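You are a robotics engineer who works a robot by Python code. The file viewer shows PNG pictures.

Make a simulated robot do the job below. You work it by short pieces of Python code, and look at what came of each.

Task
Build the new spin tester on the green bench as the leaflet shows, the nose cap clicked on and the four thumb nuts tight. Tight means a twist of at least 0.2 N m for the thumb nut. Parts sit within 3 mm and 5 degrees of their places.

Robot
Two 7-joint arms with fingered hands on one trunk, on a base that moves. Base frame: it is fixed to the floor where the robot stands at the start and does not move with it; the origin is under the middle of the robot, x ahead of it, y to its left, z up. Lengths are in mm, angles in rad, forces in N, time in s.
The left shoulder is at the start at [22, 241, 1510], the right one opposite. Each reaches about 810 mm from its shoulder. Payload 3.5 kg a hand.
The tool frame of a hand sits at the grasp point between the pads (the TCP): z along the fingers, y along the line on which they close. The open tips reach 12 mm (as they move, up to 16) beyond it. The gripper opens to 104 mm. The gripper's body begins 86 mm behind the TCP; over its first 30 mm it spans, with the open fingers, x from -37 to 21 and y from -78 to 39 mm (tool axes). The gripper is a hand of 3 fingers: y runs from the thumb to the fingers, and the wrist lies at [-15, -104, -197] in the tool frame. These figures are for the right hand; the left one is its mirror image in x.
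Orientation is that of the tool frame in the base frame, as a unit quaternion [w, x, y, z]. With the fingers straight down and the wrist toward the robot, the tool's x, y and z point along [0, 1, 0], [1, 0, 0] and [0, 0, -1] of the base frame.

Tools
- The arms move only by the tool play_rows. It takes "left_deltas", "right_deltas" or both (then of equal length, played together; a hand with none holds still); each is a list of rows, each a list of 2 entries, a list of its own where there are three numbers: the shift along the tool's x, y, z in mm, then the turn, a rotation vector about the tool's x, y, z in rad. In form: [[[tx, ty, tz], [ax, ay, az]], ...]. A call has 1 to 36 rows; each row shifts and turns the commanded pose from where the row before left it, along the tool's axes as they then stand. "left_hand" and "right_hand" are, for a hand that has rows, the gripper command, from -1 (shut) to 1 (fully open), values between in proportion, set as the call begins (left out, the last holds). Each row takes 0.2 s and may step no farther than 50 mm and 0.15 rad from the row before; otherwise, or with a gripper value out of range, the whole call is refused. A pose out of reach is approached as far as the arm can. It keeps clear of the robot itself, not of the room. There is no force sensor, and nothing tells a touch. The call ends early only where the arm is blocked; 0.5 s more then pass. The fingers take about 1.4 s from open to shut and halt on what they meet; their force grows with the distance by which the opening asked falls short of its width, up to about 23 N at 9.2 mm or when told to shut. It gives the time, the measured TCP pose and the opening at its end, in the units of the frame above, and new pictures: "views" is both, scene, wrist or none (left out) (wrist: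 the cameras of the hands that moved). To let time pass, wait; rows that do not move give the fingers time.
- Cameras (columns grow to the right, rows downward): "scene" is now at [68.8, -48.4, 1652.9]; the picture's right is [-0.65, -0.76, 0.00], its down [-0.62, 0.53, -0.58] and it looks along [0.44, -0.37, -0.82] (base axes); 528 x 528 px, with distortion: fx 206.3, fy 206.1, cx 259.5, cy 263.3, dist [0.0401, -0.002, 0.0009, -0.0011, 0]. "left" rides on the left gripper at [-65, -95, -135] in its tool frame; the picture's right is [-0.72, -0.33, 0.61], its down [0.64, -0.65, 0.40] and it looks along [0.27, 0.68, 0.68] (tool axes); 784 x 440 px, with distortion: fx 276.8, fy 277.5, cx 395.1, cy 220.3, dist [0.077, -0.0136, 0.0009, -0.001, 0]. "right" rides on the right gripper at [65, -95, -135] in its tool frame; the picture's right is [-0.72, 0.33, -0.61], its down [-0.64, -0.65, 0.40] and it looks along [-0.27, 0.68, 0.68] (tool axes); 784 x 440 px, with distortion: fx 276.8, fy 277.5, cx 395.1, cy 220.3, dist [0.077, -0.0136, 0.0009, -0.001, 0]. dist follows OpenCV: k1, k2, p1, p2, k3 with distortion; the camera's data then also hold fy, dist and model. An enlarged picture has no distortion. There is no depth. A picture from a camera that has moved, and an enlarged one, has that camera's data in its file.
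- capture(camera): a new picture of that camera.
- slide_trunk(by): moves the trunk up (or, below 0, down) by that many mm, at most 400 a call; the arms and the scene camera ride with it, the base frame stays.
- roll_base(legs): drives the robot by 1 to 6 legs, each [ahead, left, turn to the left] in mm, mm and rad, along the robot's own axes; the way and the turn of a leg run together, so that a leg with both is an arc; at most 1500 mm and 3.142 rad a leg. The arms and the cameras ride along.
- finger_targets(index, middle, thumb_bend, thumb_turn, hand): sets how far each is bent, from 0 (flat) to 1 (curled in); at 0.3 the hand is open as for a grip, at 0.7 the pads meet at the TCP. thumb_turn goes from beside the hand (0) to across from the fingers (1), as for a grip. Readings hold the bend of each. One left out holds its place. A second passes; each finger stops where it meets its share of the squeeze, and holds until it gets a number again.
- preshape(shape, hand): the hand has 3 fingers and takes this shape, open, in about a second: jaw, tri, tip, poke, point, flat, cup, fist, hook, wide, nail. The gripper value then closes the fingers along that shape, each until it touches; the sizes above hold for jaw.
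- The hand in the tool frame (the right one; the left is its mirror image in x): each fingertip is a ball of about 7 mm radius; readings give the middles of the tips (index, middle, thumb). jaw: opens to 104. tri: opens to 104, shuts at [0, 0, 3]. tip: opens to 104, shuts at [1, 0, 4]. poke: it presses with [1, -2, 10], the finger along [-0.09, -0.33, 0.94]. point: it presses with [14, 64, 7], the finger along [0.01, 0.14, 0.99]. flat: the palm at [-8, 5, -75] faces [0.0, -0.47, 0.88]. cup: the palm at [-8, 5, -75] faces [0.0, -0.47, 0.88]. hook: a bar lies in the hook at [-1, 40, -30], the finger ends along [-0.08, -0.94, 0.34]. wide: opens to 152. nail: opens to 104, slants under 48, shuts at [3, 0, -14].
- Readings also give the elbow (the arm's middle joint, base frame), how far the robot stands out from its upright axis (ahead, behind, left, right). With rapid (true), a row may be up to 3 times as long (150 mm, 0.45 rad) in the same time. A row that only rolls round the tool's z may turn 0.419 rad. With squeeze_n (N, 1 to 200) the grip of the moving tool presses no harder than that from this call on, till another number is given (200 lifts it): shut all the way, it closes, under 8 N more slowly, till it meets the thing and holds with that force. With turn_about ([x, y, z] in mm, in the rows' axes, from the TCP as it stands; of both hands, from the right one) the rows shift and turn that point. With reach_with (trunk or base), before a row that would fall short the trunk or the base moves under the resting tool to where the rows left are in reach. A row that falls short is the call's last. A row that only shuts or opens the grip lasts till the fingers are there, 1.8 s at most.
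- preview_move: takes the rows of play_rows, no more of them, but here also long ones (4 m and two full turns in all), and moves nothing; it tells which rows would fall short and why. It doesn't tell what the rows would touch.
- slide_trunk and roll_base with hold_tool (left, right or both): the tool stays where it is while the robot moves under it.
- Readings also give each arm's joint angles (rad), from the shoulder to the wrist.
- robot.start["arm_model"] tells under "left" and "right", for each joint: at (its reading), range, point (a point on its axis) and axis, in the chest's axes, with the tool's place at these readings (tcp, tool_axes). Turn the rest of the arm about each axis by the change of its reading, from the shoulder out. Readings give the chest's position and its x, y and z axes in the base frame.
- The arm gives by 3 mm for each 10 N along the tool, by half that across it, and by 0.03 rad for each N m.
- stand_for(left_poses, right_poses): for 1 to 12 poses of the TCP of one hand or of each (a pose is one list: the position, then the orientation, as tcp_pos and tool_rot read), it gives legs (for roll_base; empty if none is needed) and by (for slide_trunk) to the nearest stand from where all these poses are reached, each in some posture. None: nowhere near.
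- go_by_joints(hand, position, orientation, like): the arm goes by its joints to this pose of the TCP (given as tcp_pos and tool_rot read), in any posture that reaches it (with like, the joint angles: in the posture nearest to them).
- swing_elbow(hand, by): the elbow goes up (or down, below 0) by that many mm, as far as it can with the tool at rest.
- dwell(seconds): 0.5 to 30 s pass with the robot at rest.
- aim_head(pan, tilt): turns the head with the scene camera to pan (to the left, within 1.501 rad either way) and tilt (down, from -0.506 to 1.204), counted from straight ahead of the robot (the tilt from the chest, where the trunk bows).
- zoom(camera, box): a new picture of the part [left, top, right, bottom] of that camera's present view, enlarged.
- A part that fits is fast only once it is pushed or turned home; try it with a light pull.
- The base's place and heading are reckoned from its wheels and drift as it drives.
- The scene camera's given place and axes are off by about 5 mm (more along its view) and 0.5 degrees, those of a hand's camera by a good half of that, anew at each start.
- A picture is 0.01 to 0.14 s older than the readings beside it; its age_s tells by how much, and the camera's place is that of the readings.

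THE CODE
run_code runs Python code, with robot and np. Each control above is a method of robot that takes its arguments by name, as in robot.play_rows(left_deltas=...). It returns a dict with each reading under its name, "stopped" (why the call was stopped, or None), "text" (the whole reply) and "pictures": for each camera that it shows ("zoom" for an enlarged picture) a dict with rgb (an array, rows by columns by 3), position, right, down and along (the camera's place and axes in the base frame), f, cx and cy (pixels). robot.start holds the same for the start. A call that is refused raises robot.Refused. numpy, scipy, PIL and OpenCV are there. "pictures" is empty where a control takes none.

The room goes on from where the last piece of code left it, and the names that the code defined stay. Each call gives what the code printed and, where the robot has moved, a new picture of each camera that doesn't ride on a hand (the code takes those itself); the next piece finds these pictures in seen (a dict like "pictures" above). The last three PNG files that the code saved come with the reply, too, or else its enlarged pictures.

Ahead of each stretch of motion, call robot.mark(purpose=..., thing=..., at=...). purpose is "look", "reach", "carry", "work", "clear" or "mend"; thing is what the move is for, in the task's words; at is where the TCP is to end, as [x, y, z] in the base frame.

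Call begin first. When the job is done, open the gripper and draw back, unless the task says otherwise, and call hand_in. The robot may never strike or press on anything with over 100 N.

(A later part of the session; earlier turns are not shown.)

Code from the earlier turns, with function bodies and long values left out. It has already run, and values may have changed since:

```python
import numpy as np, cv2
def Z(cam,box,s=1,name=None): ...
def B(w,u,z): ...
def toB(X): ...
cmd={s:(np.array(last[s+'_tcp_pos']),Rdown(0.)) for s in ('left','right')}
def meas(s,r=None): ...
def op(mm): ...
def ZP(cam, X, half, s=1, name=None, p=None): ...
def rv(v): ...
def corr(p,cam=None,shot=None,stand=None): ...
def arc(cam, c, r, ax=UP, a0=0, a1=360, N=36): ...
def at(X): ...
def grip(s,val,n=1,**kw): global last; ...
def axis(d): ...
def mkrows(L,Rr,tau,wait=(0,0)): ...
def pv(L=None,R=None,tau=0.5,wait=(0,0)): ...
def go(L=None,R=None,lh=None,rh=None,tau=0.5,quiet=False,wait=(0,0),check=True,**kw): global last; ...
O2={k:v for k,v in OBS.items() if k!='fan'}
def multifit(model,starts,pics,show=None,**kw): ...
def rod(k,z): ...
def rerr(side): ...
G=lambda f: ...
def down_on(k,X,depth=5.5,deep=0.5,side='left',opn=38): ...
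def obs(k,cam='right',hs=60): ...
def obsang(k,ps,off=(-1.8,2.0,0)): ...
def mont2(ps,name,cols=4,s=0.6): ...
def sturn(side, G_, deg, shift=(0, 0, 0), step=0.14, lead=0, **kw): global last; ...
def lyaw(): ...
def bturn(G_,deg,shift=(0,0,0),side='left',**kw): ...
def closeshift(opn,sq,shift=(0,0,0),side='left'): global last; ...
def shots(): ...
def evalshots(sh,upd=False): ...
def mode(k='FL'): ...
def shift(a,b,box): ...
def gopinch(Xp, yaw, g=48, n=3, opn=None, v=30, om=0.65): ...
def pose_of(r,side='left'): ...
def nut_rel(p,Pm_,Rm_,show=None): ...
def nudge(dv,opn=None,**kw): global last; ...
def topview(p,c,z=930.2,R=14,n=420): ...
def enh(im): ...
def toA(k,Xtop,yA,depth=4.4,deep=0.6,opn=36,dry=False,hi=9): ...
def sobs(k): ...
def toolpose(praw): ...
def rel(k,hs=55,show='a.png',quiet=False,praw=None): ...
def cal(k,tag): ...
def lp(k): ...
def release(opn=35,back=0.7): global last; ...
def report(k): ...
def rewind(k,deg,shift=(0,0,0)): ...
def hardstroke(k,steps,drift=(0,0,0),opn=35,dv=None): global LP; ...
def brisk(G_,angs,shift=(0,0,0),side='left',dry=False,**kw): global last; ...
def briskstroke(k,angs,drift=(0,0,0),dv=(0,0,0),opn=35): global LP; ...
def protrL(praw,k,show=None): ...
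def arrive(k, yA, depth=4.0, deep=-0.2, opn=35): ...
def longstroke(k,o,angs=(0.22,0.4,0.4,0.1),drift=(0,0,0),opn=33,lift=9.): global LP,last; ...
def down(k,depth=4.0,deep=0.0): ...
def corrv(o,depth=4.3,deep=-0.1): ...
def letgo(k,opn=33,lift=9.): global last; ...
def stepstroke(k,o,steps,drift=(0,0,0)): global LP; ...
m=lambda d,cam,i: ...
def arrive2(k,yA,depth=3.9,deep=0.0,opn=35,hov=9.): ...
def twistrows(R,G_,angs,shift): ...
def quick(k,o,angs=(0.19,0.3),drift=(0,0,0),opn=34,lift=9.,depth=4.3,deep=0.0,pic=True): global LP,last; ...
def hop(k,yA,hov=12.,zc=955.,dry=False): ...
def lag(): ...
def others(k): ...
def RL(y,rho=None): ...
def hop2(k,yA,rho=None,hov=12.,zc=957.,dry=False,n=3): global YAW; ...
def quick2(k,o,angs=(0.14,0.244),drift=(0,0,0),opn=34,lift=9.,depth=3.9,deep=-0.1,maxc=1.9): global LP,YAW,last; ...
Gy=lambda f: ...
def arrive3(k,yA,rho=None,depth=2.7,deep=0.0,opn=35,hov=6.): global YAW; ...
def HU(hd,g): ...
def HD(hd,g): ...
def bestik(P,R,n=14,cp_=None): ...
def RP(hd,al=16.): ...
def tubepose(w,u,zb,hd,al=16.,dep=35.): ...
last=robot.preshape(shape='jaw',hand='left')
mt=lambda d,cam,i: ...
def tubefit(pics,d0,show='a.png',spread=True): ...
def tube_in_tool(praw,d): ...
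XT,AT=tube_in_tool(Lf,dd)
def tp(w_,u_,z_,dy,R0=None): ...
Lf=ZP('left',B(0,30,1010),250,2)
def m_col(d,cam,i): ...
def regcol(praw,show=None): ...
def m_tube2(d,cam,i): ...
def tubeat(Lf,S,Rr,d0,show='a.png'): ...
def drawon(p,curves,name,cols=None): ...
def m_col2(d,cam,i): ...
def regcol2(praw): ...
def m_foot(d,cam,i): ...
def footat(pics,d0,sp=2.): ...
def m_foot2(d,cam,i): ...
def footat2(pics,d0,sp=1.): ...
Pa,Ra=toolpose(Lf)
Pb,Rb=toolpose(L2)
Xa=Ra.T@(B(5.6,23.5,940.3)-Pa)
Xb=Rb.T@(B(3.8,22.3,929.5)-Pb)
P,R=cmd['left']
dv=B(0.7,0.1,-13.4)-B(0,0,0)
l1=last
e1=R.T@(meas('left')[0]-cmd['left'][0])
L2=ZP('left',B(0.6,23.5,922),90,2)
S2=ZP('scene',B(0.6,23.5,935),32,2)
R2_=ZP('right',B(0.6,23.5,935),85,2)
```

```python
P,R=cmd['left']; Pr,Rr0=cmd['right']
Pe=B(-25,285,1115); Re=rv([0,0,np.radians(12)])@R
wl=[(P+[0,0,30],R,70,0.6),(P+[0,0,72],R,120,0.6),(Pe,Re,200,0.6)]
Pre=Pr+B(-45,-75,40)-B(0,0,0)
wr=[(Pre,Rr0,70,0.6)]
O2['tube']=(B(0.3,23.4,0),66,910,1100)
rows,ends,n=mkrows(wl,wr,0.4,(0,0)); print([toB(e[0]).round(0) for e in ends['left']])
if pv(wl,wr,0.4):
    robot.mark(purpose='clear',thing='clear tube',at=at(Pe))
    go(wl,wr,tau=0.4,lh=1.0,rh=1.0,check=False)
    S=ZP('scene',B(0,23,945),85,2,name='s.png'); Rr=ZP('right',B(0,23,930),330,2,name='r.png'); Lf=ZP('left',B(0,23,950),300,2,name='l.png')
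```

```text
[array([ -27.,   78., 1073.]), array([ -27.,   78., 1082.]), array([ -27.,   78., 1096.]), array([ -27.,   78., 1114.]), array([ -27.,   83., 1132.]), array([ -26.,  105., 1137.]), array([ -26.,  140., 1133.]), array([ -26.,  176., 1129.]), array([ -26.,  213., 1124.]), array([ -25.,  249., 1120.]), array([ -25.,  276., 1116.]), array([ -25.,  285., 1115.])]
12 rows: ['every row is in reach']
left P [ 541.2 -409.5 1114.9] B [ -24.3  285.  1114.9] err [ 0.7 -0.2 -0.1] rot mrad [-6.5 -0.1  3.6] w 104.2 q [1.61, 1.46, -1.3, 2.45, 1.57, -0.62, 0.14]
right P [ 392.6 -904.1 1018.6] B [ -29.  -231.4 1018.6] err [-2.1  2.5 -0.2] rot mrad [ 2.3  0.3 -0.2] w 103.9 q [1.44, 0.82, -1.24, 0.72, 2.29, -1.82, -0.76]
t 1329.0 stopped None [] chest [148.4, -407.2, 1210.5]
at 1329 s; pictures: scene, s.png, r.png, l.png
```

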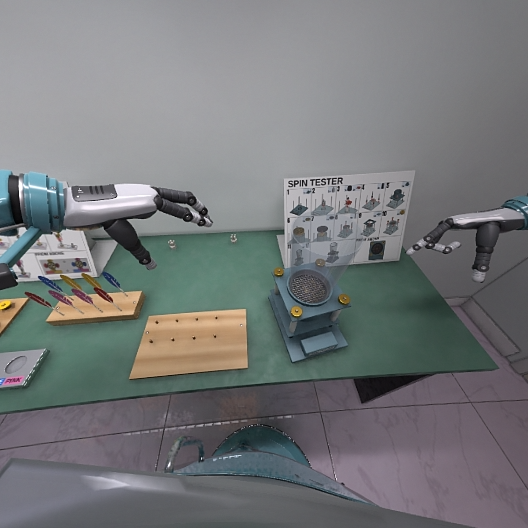

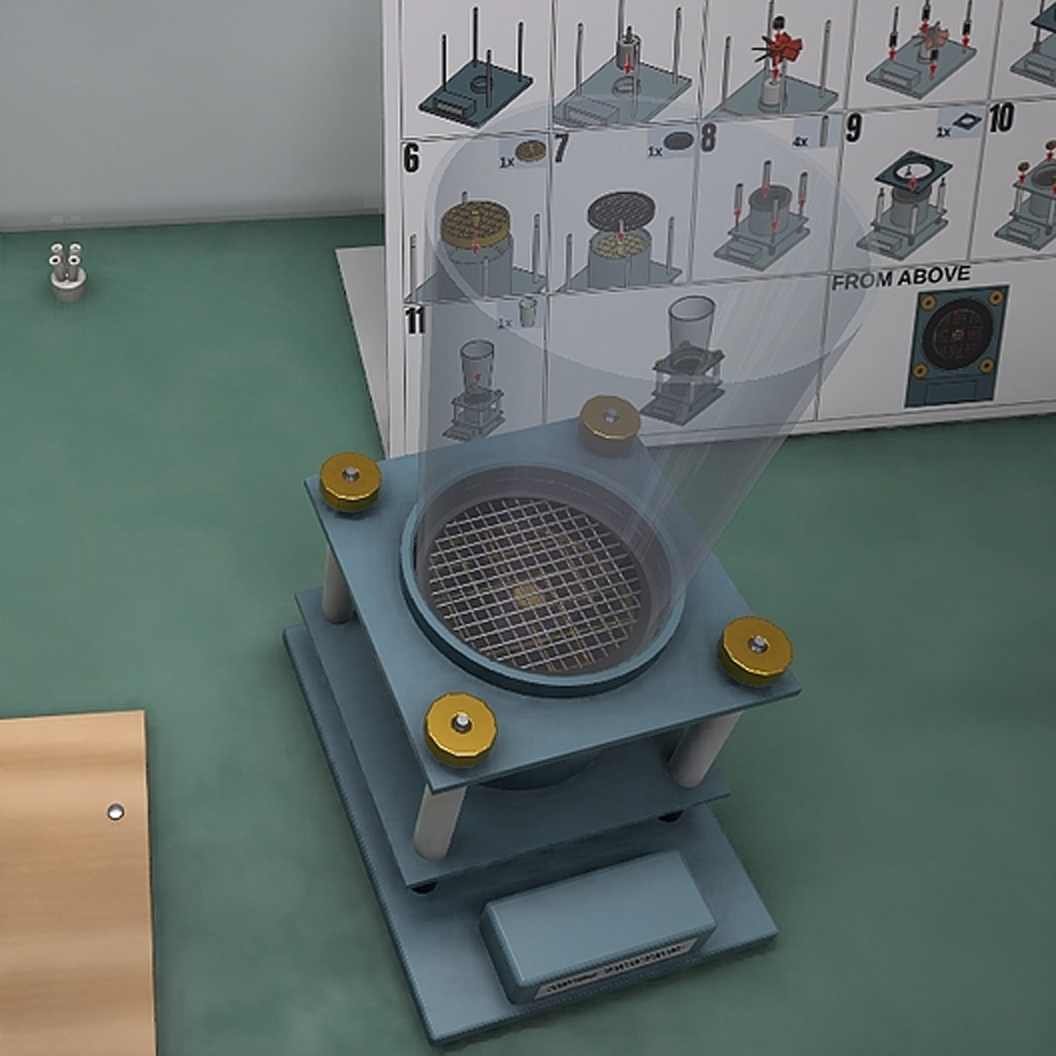

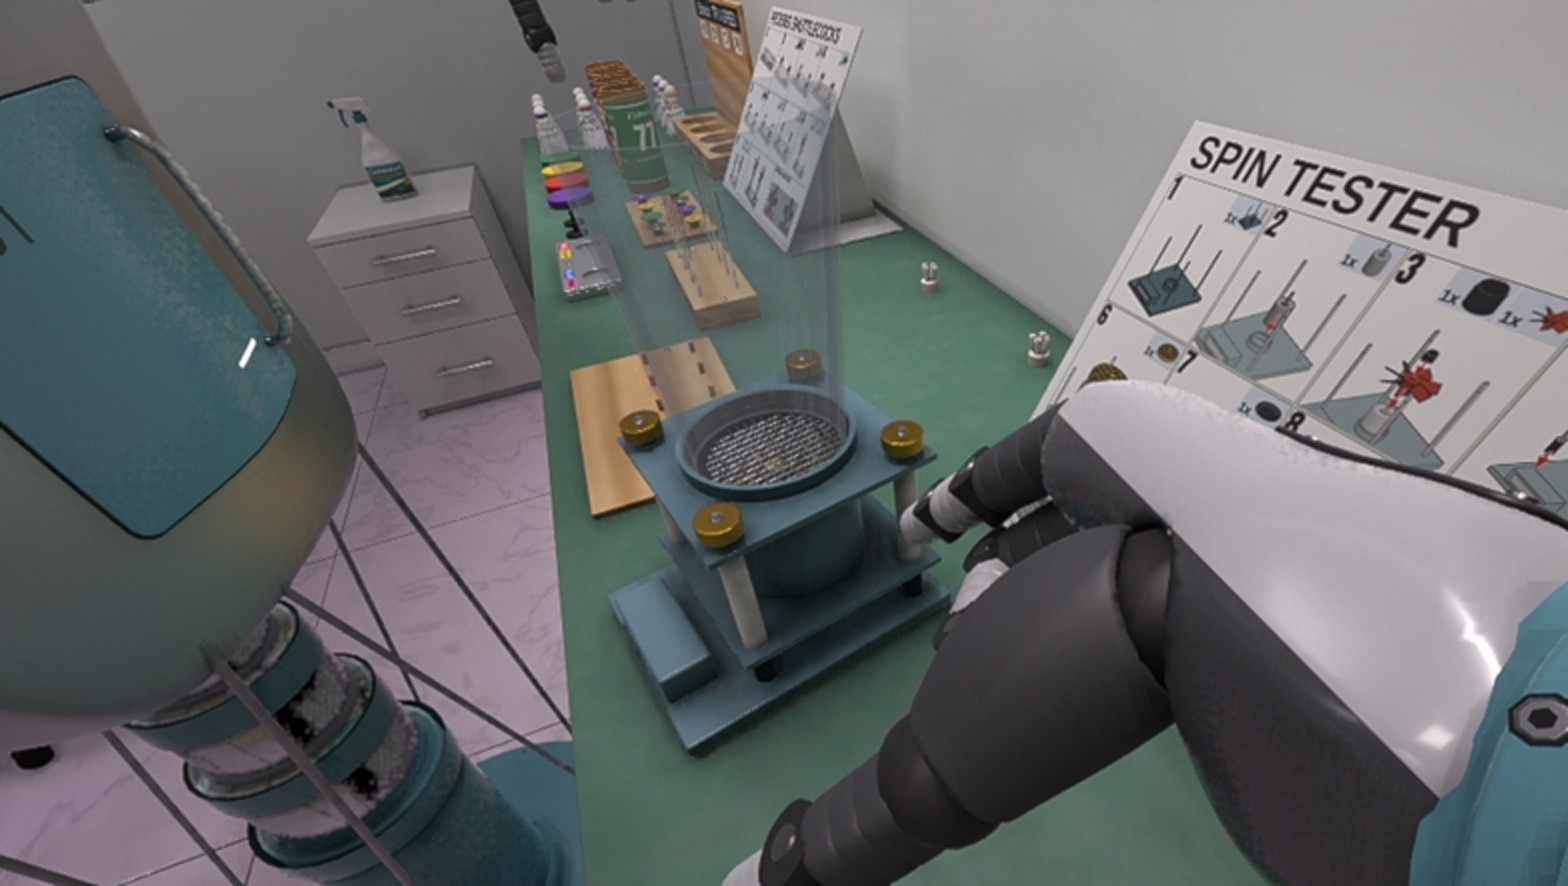

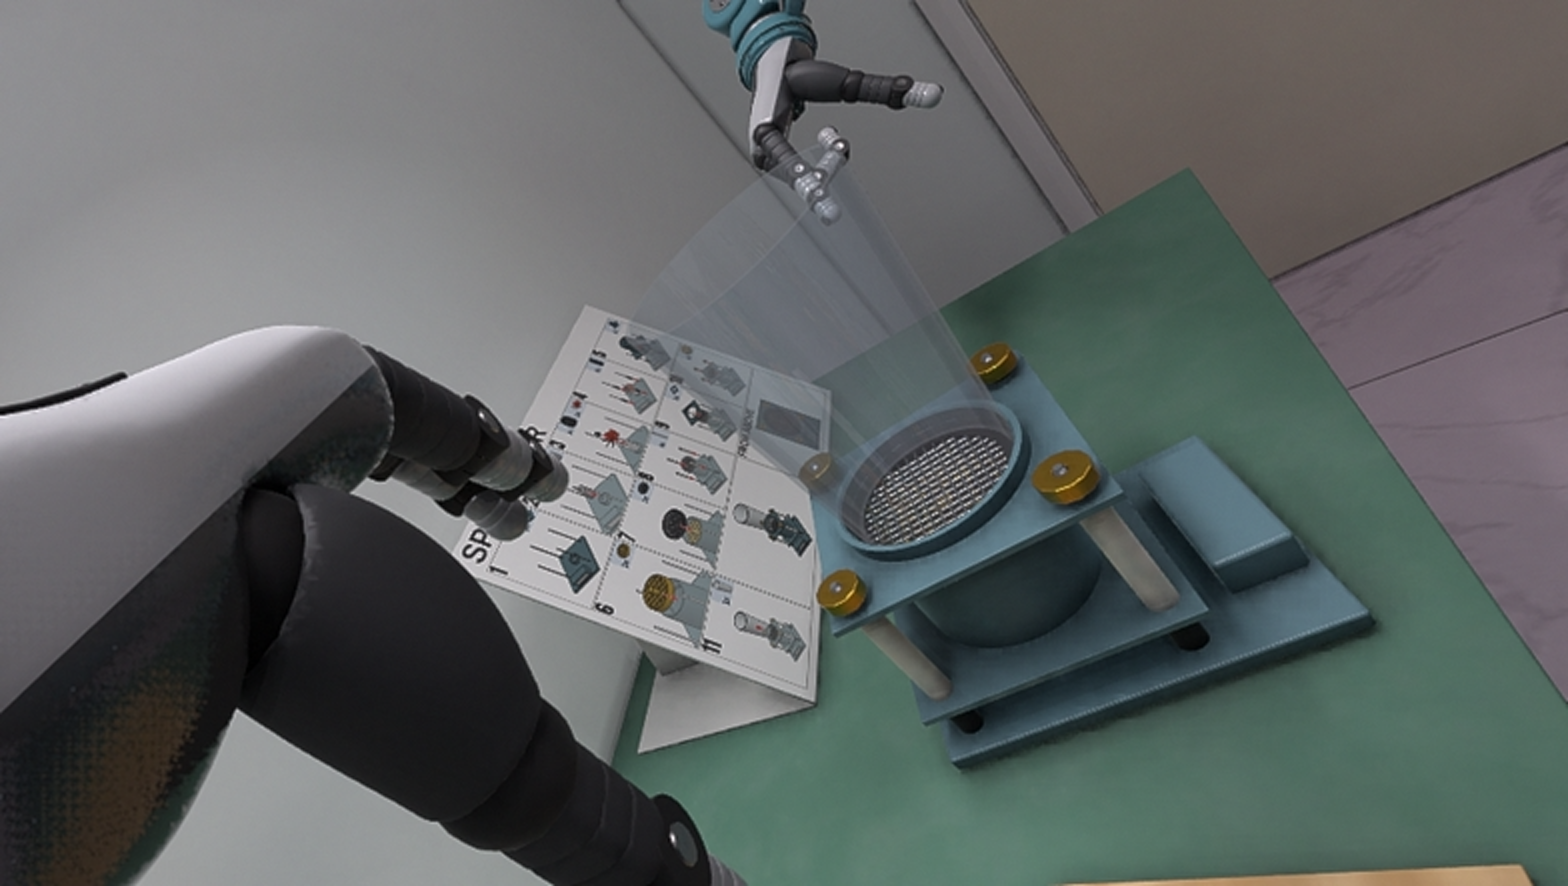

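```python
r_=evalshots(shots())
q=regcol2(ZP('scene',B(0.6,23.5,935),32,2))
pS=corr(S); pS['position']=pS['position']+(q['position']-corr(ZP('scene',B(0.6,23.5,935),32,2))['position'])
m_top_=lambda d,cam,i:m_tube2(d,cam,i)[2:]
d=multifit(m_top_,[dict(w=0.3,u=23.4,z=910.4+c,tw=0,tu=0) for c in (0,1.5,-1.5)],[pS],Ss=(5,4,3),prior=dict(w=1.5,u=1.5,tw=30,tu=30),show='a.png')
Z('scene',[280,170,420,270],2,'b.png')
Z('scene',[0,170,270,400],2,'c.png');
```

```text
FL (47.1,93.6) s0.77 ang 16.6 (-0.3) pr 2.43 | NR (-46.4,-48.0) s0.68 ang 13.6 (-0.1) pr 2.40 | FR (71.1,-23.9) s0.65 ang 26.5 (-0.4) pr 2.33 | NL (-70.2,69.4) s0.65 ang 0.1 (-0.3) pr 2.25 heading 11.6
scene collar 0.67 {'w': 0.1, 'u': 23.0, 'z': 926.3}
0.835 {'w': -2.7, 'u': 25.5, 'z': 915.0, 'tw': -4.5, 'tu': -1.9}
0.739 {'w': -3.1, 'u': 25.6, 'z': 912.0, 'tw': 8.2, 'tu': -7.5}
0.73 {'w': -3.5, 'u': 25.6, 'z': 911.9, 'tw': 10.4, 'tu': -6.8}
at 1329 s; pictures: a.png, b.png, c.png
```

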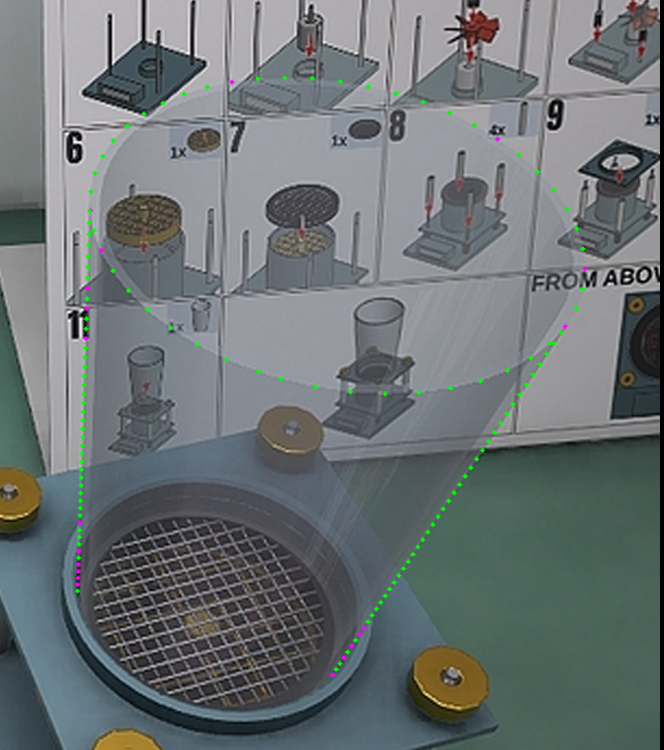

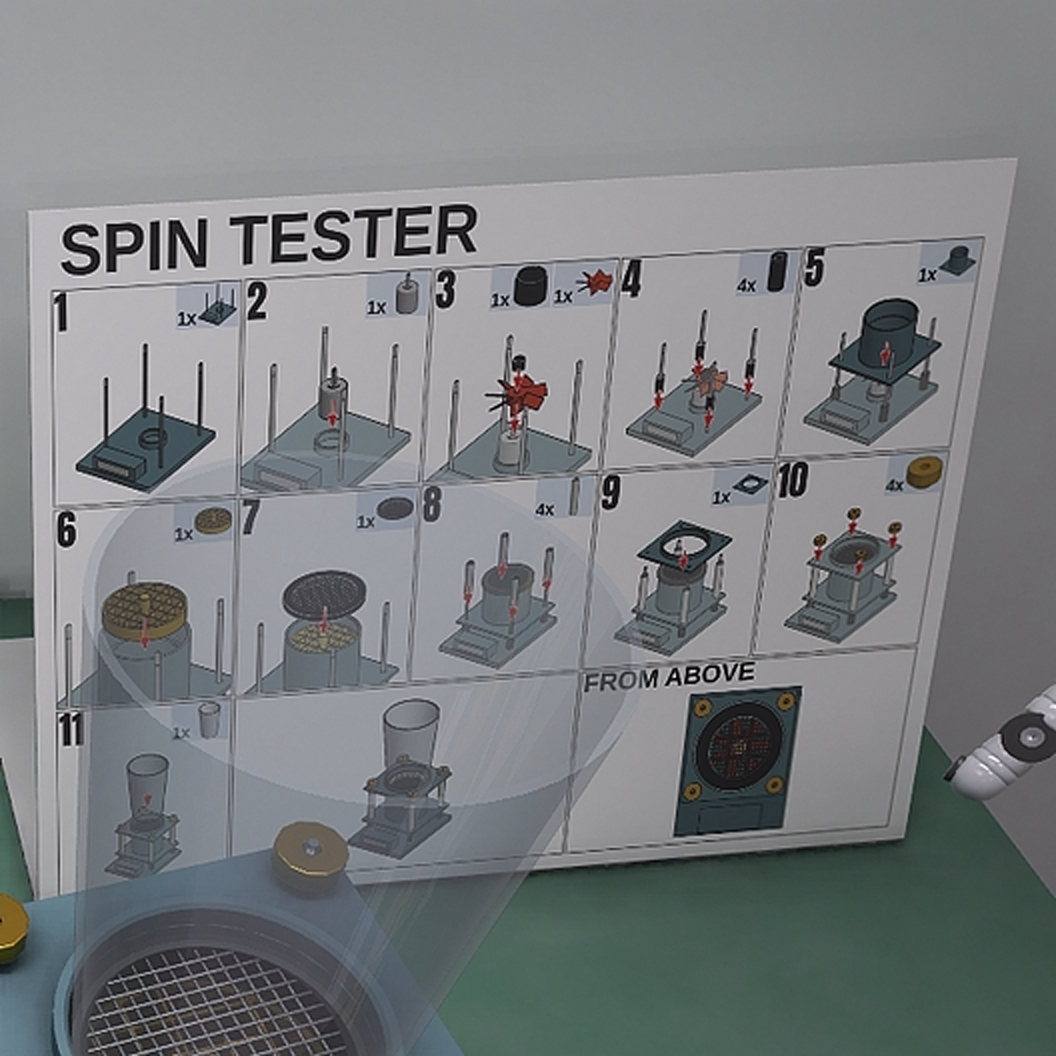

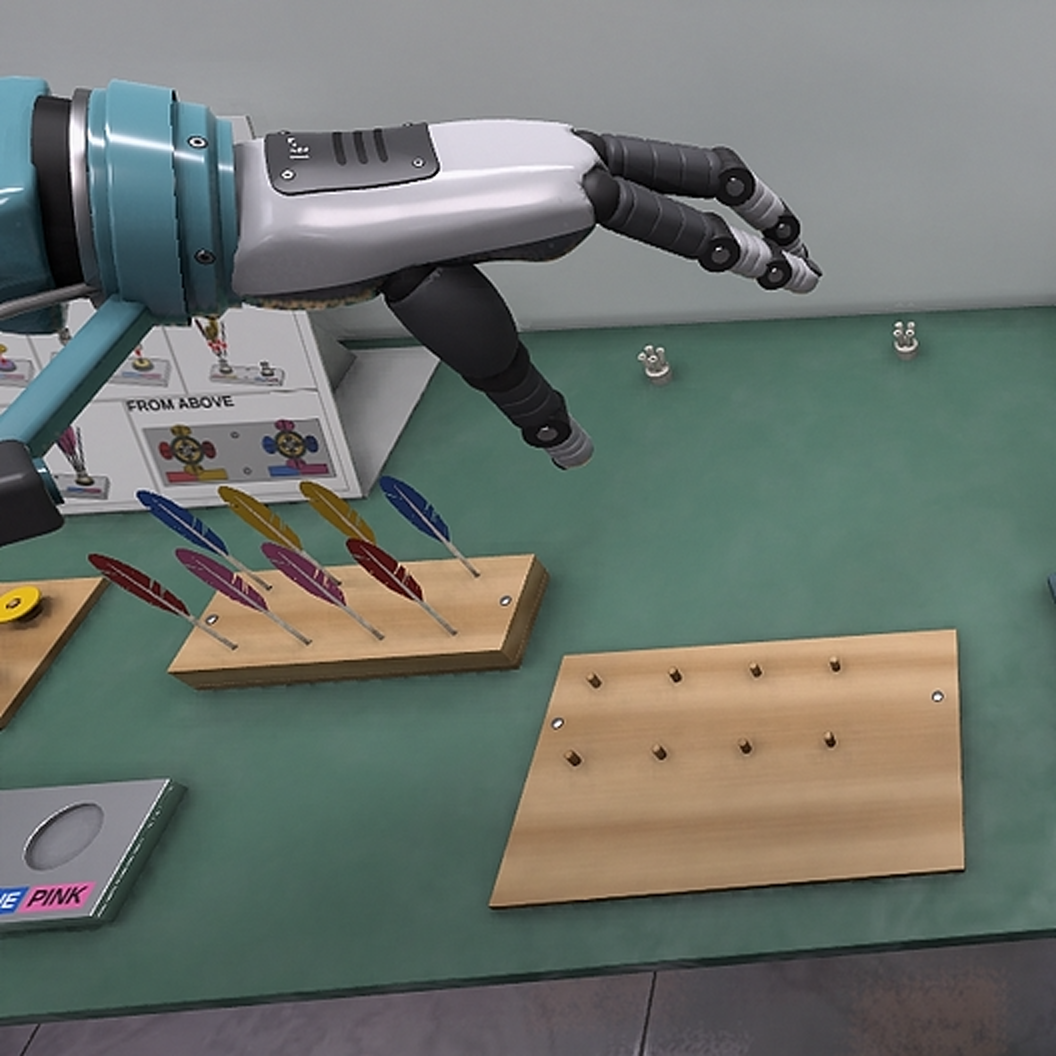

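```python
L2=ZP('left',B(0.6,23.5,925),60,2); S2=ZP('scene',B(0.6,23.5,935),32,2); R2_=ZP('right',B(0.6,23.5,930),60,2)
Q=[regcol2(p) for p in (L2,S2,R2_)]
def m_far(d,cam,i):
    cs=m_foot(dict(d,r0=48.6),cam,i); c=B(d['w'],d['u'],d['z']); return [arc(cam,c,48.5,axis(d),115,245,50),arc(cam,c,46.2,axis(d),115,245,50),cs[2][8:],cs[3][8:]]
d=multifit(m_far,[dict(w=0.2,u=23.4,z=910.4+c,tw=0,tu=0) for c in (0,1,-1,2,4)],Q,Ss=(6,4,3),prior=dict(tw=30,tu=30),show='a.png')
```

```text
left collar 0.60 {'w': 0.2, 'u': 22.1, 'z': 924.8}
scene collar 0.67 {'w': 0.1, 'u': 23.0, 'z': 926.3}
right collar 0.52 {'w': -1.4, 'u': 23.8, 'z': 927.4}
0.489 {'w': 0.1, 'u': 23.4, 'z': 911.5, 'tw': 1.7, 'tu': -0.9}
0.484 {'w': -0.0, 'u': 23.4, 'z': 911.7, 'tw': 4.6, 'tu': -0.8}
0.458 {'w': 0.1, 'u': 23.0, 'z': 910.5, 'tw': 0.0, 'tu': 9.8}
at 1329 s; pictures: a.png
```

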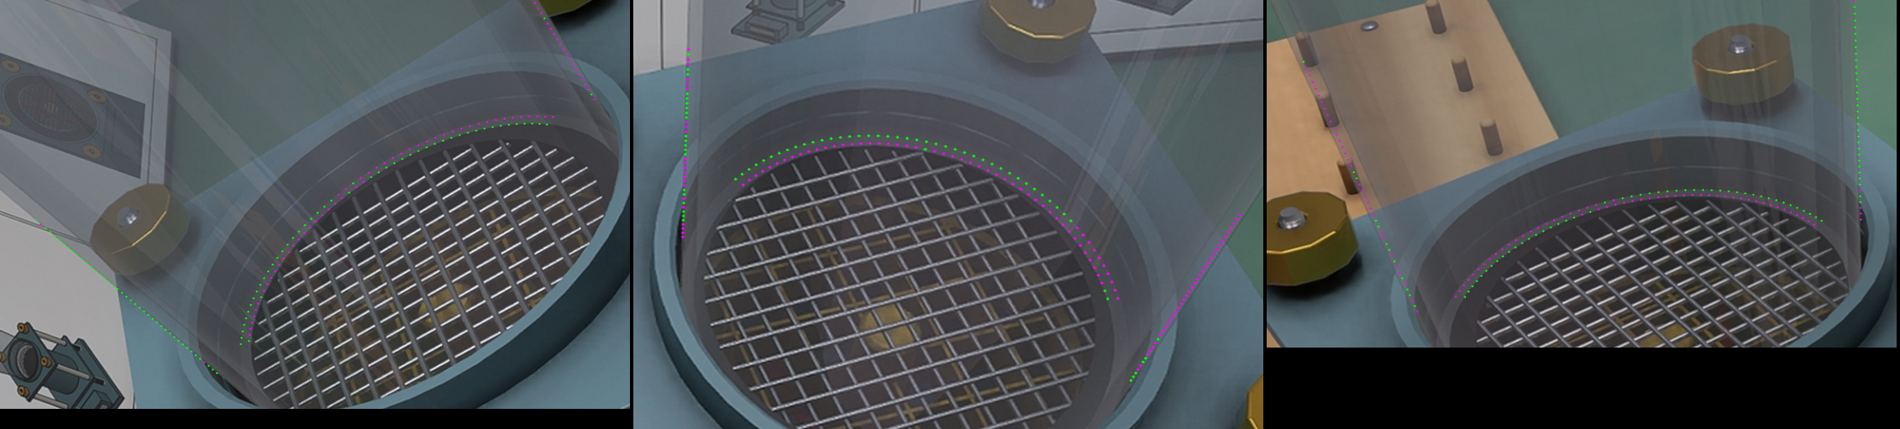

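Request:
hand_in()

```text
Handed in.
```

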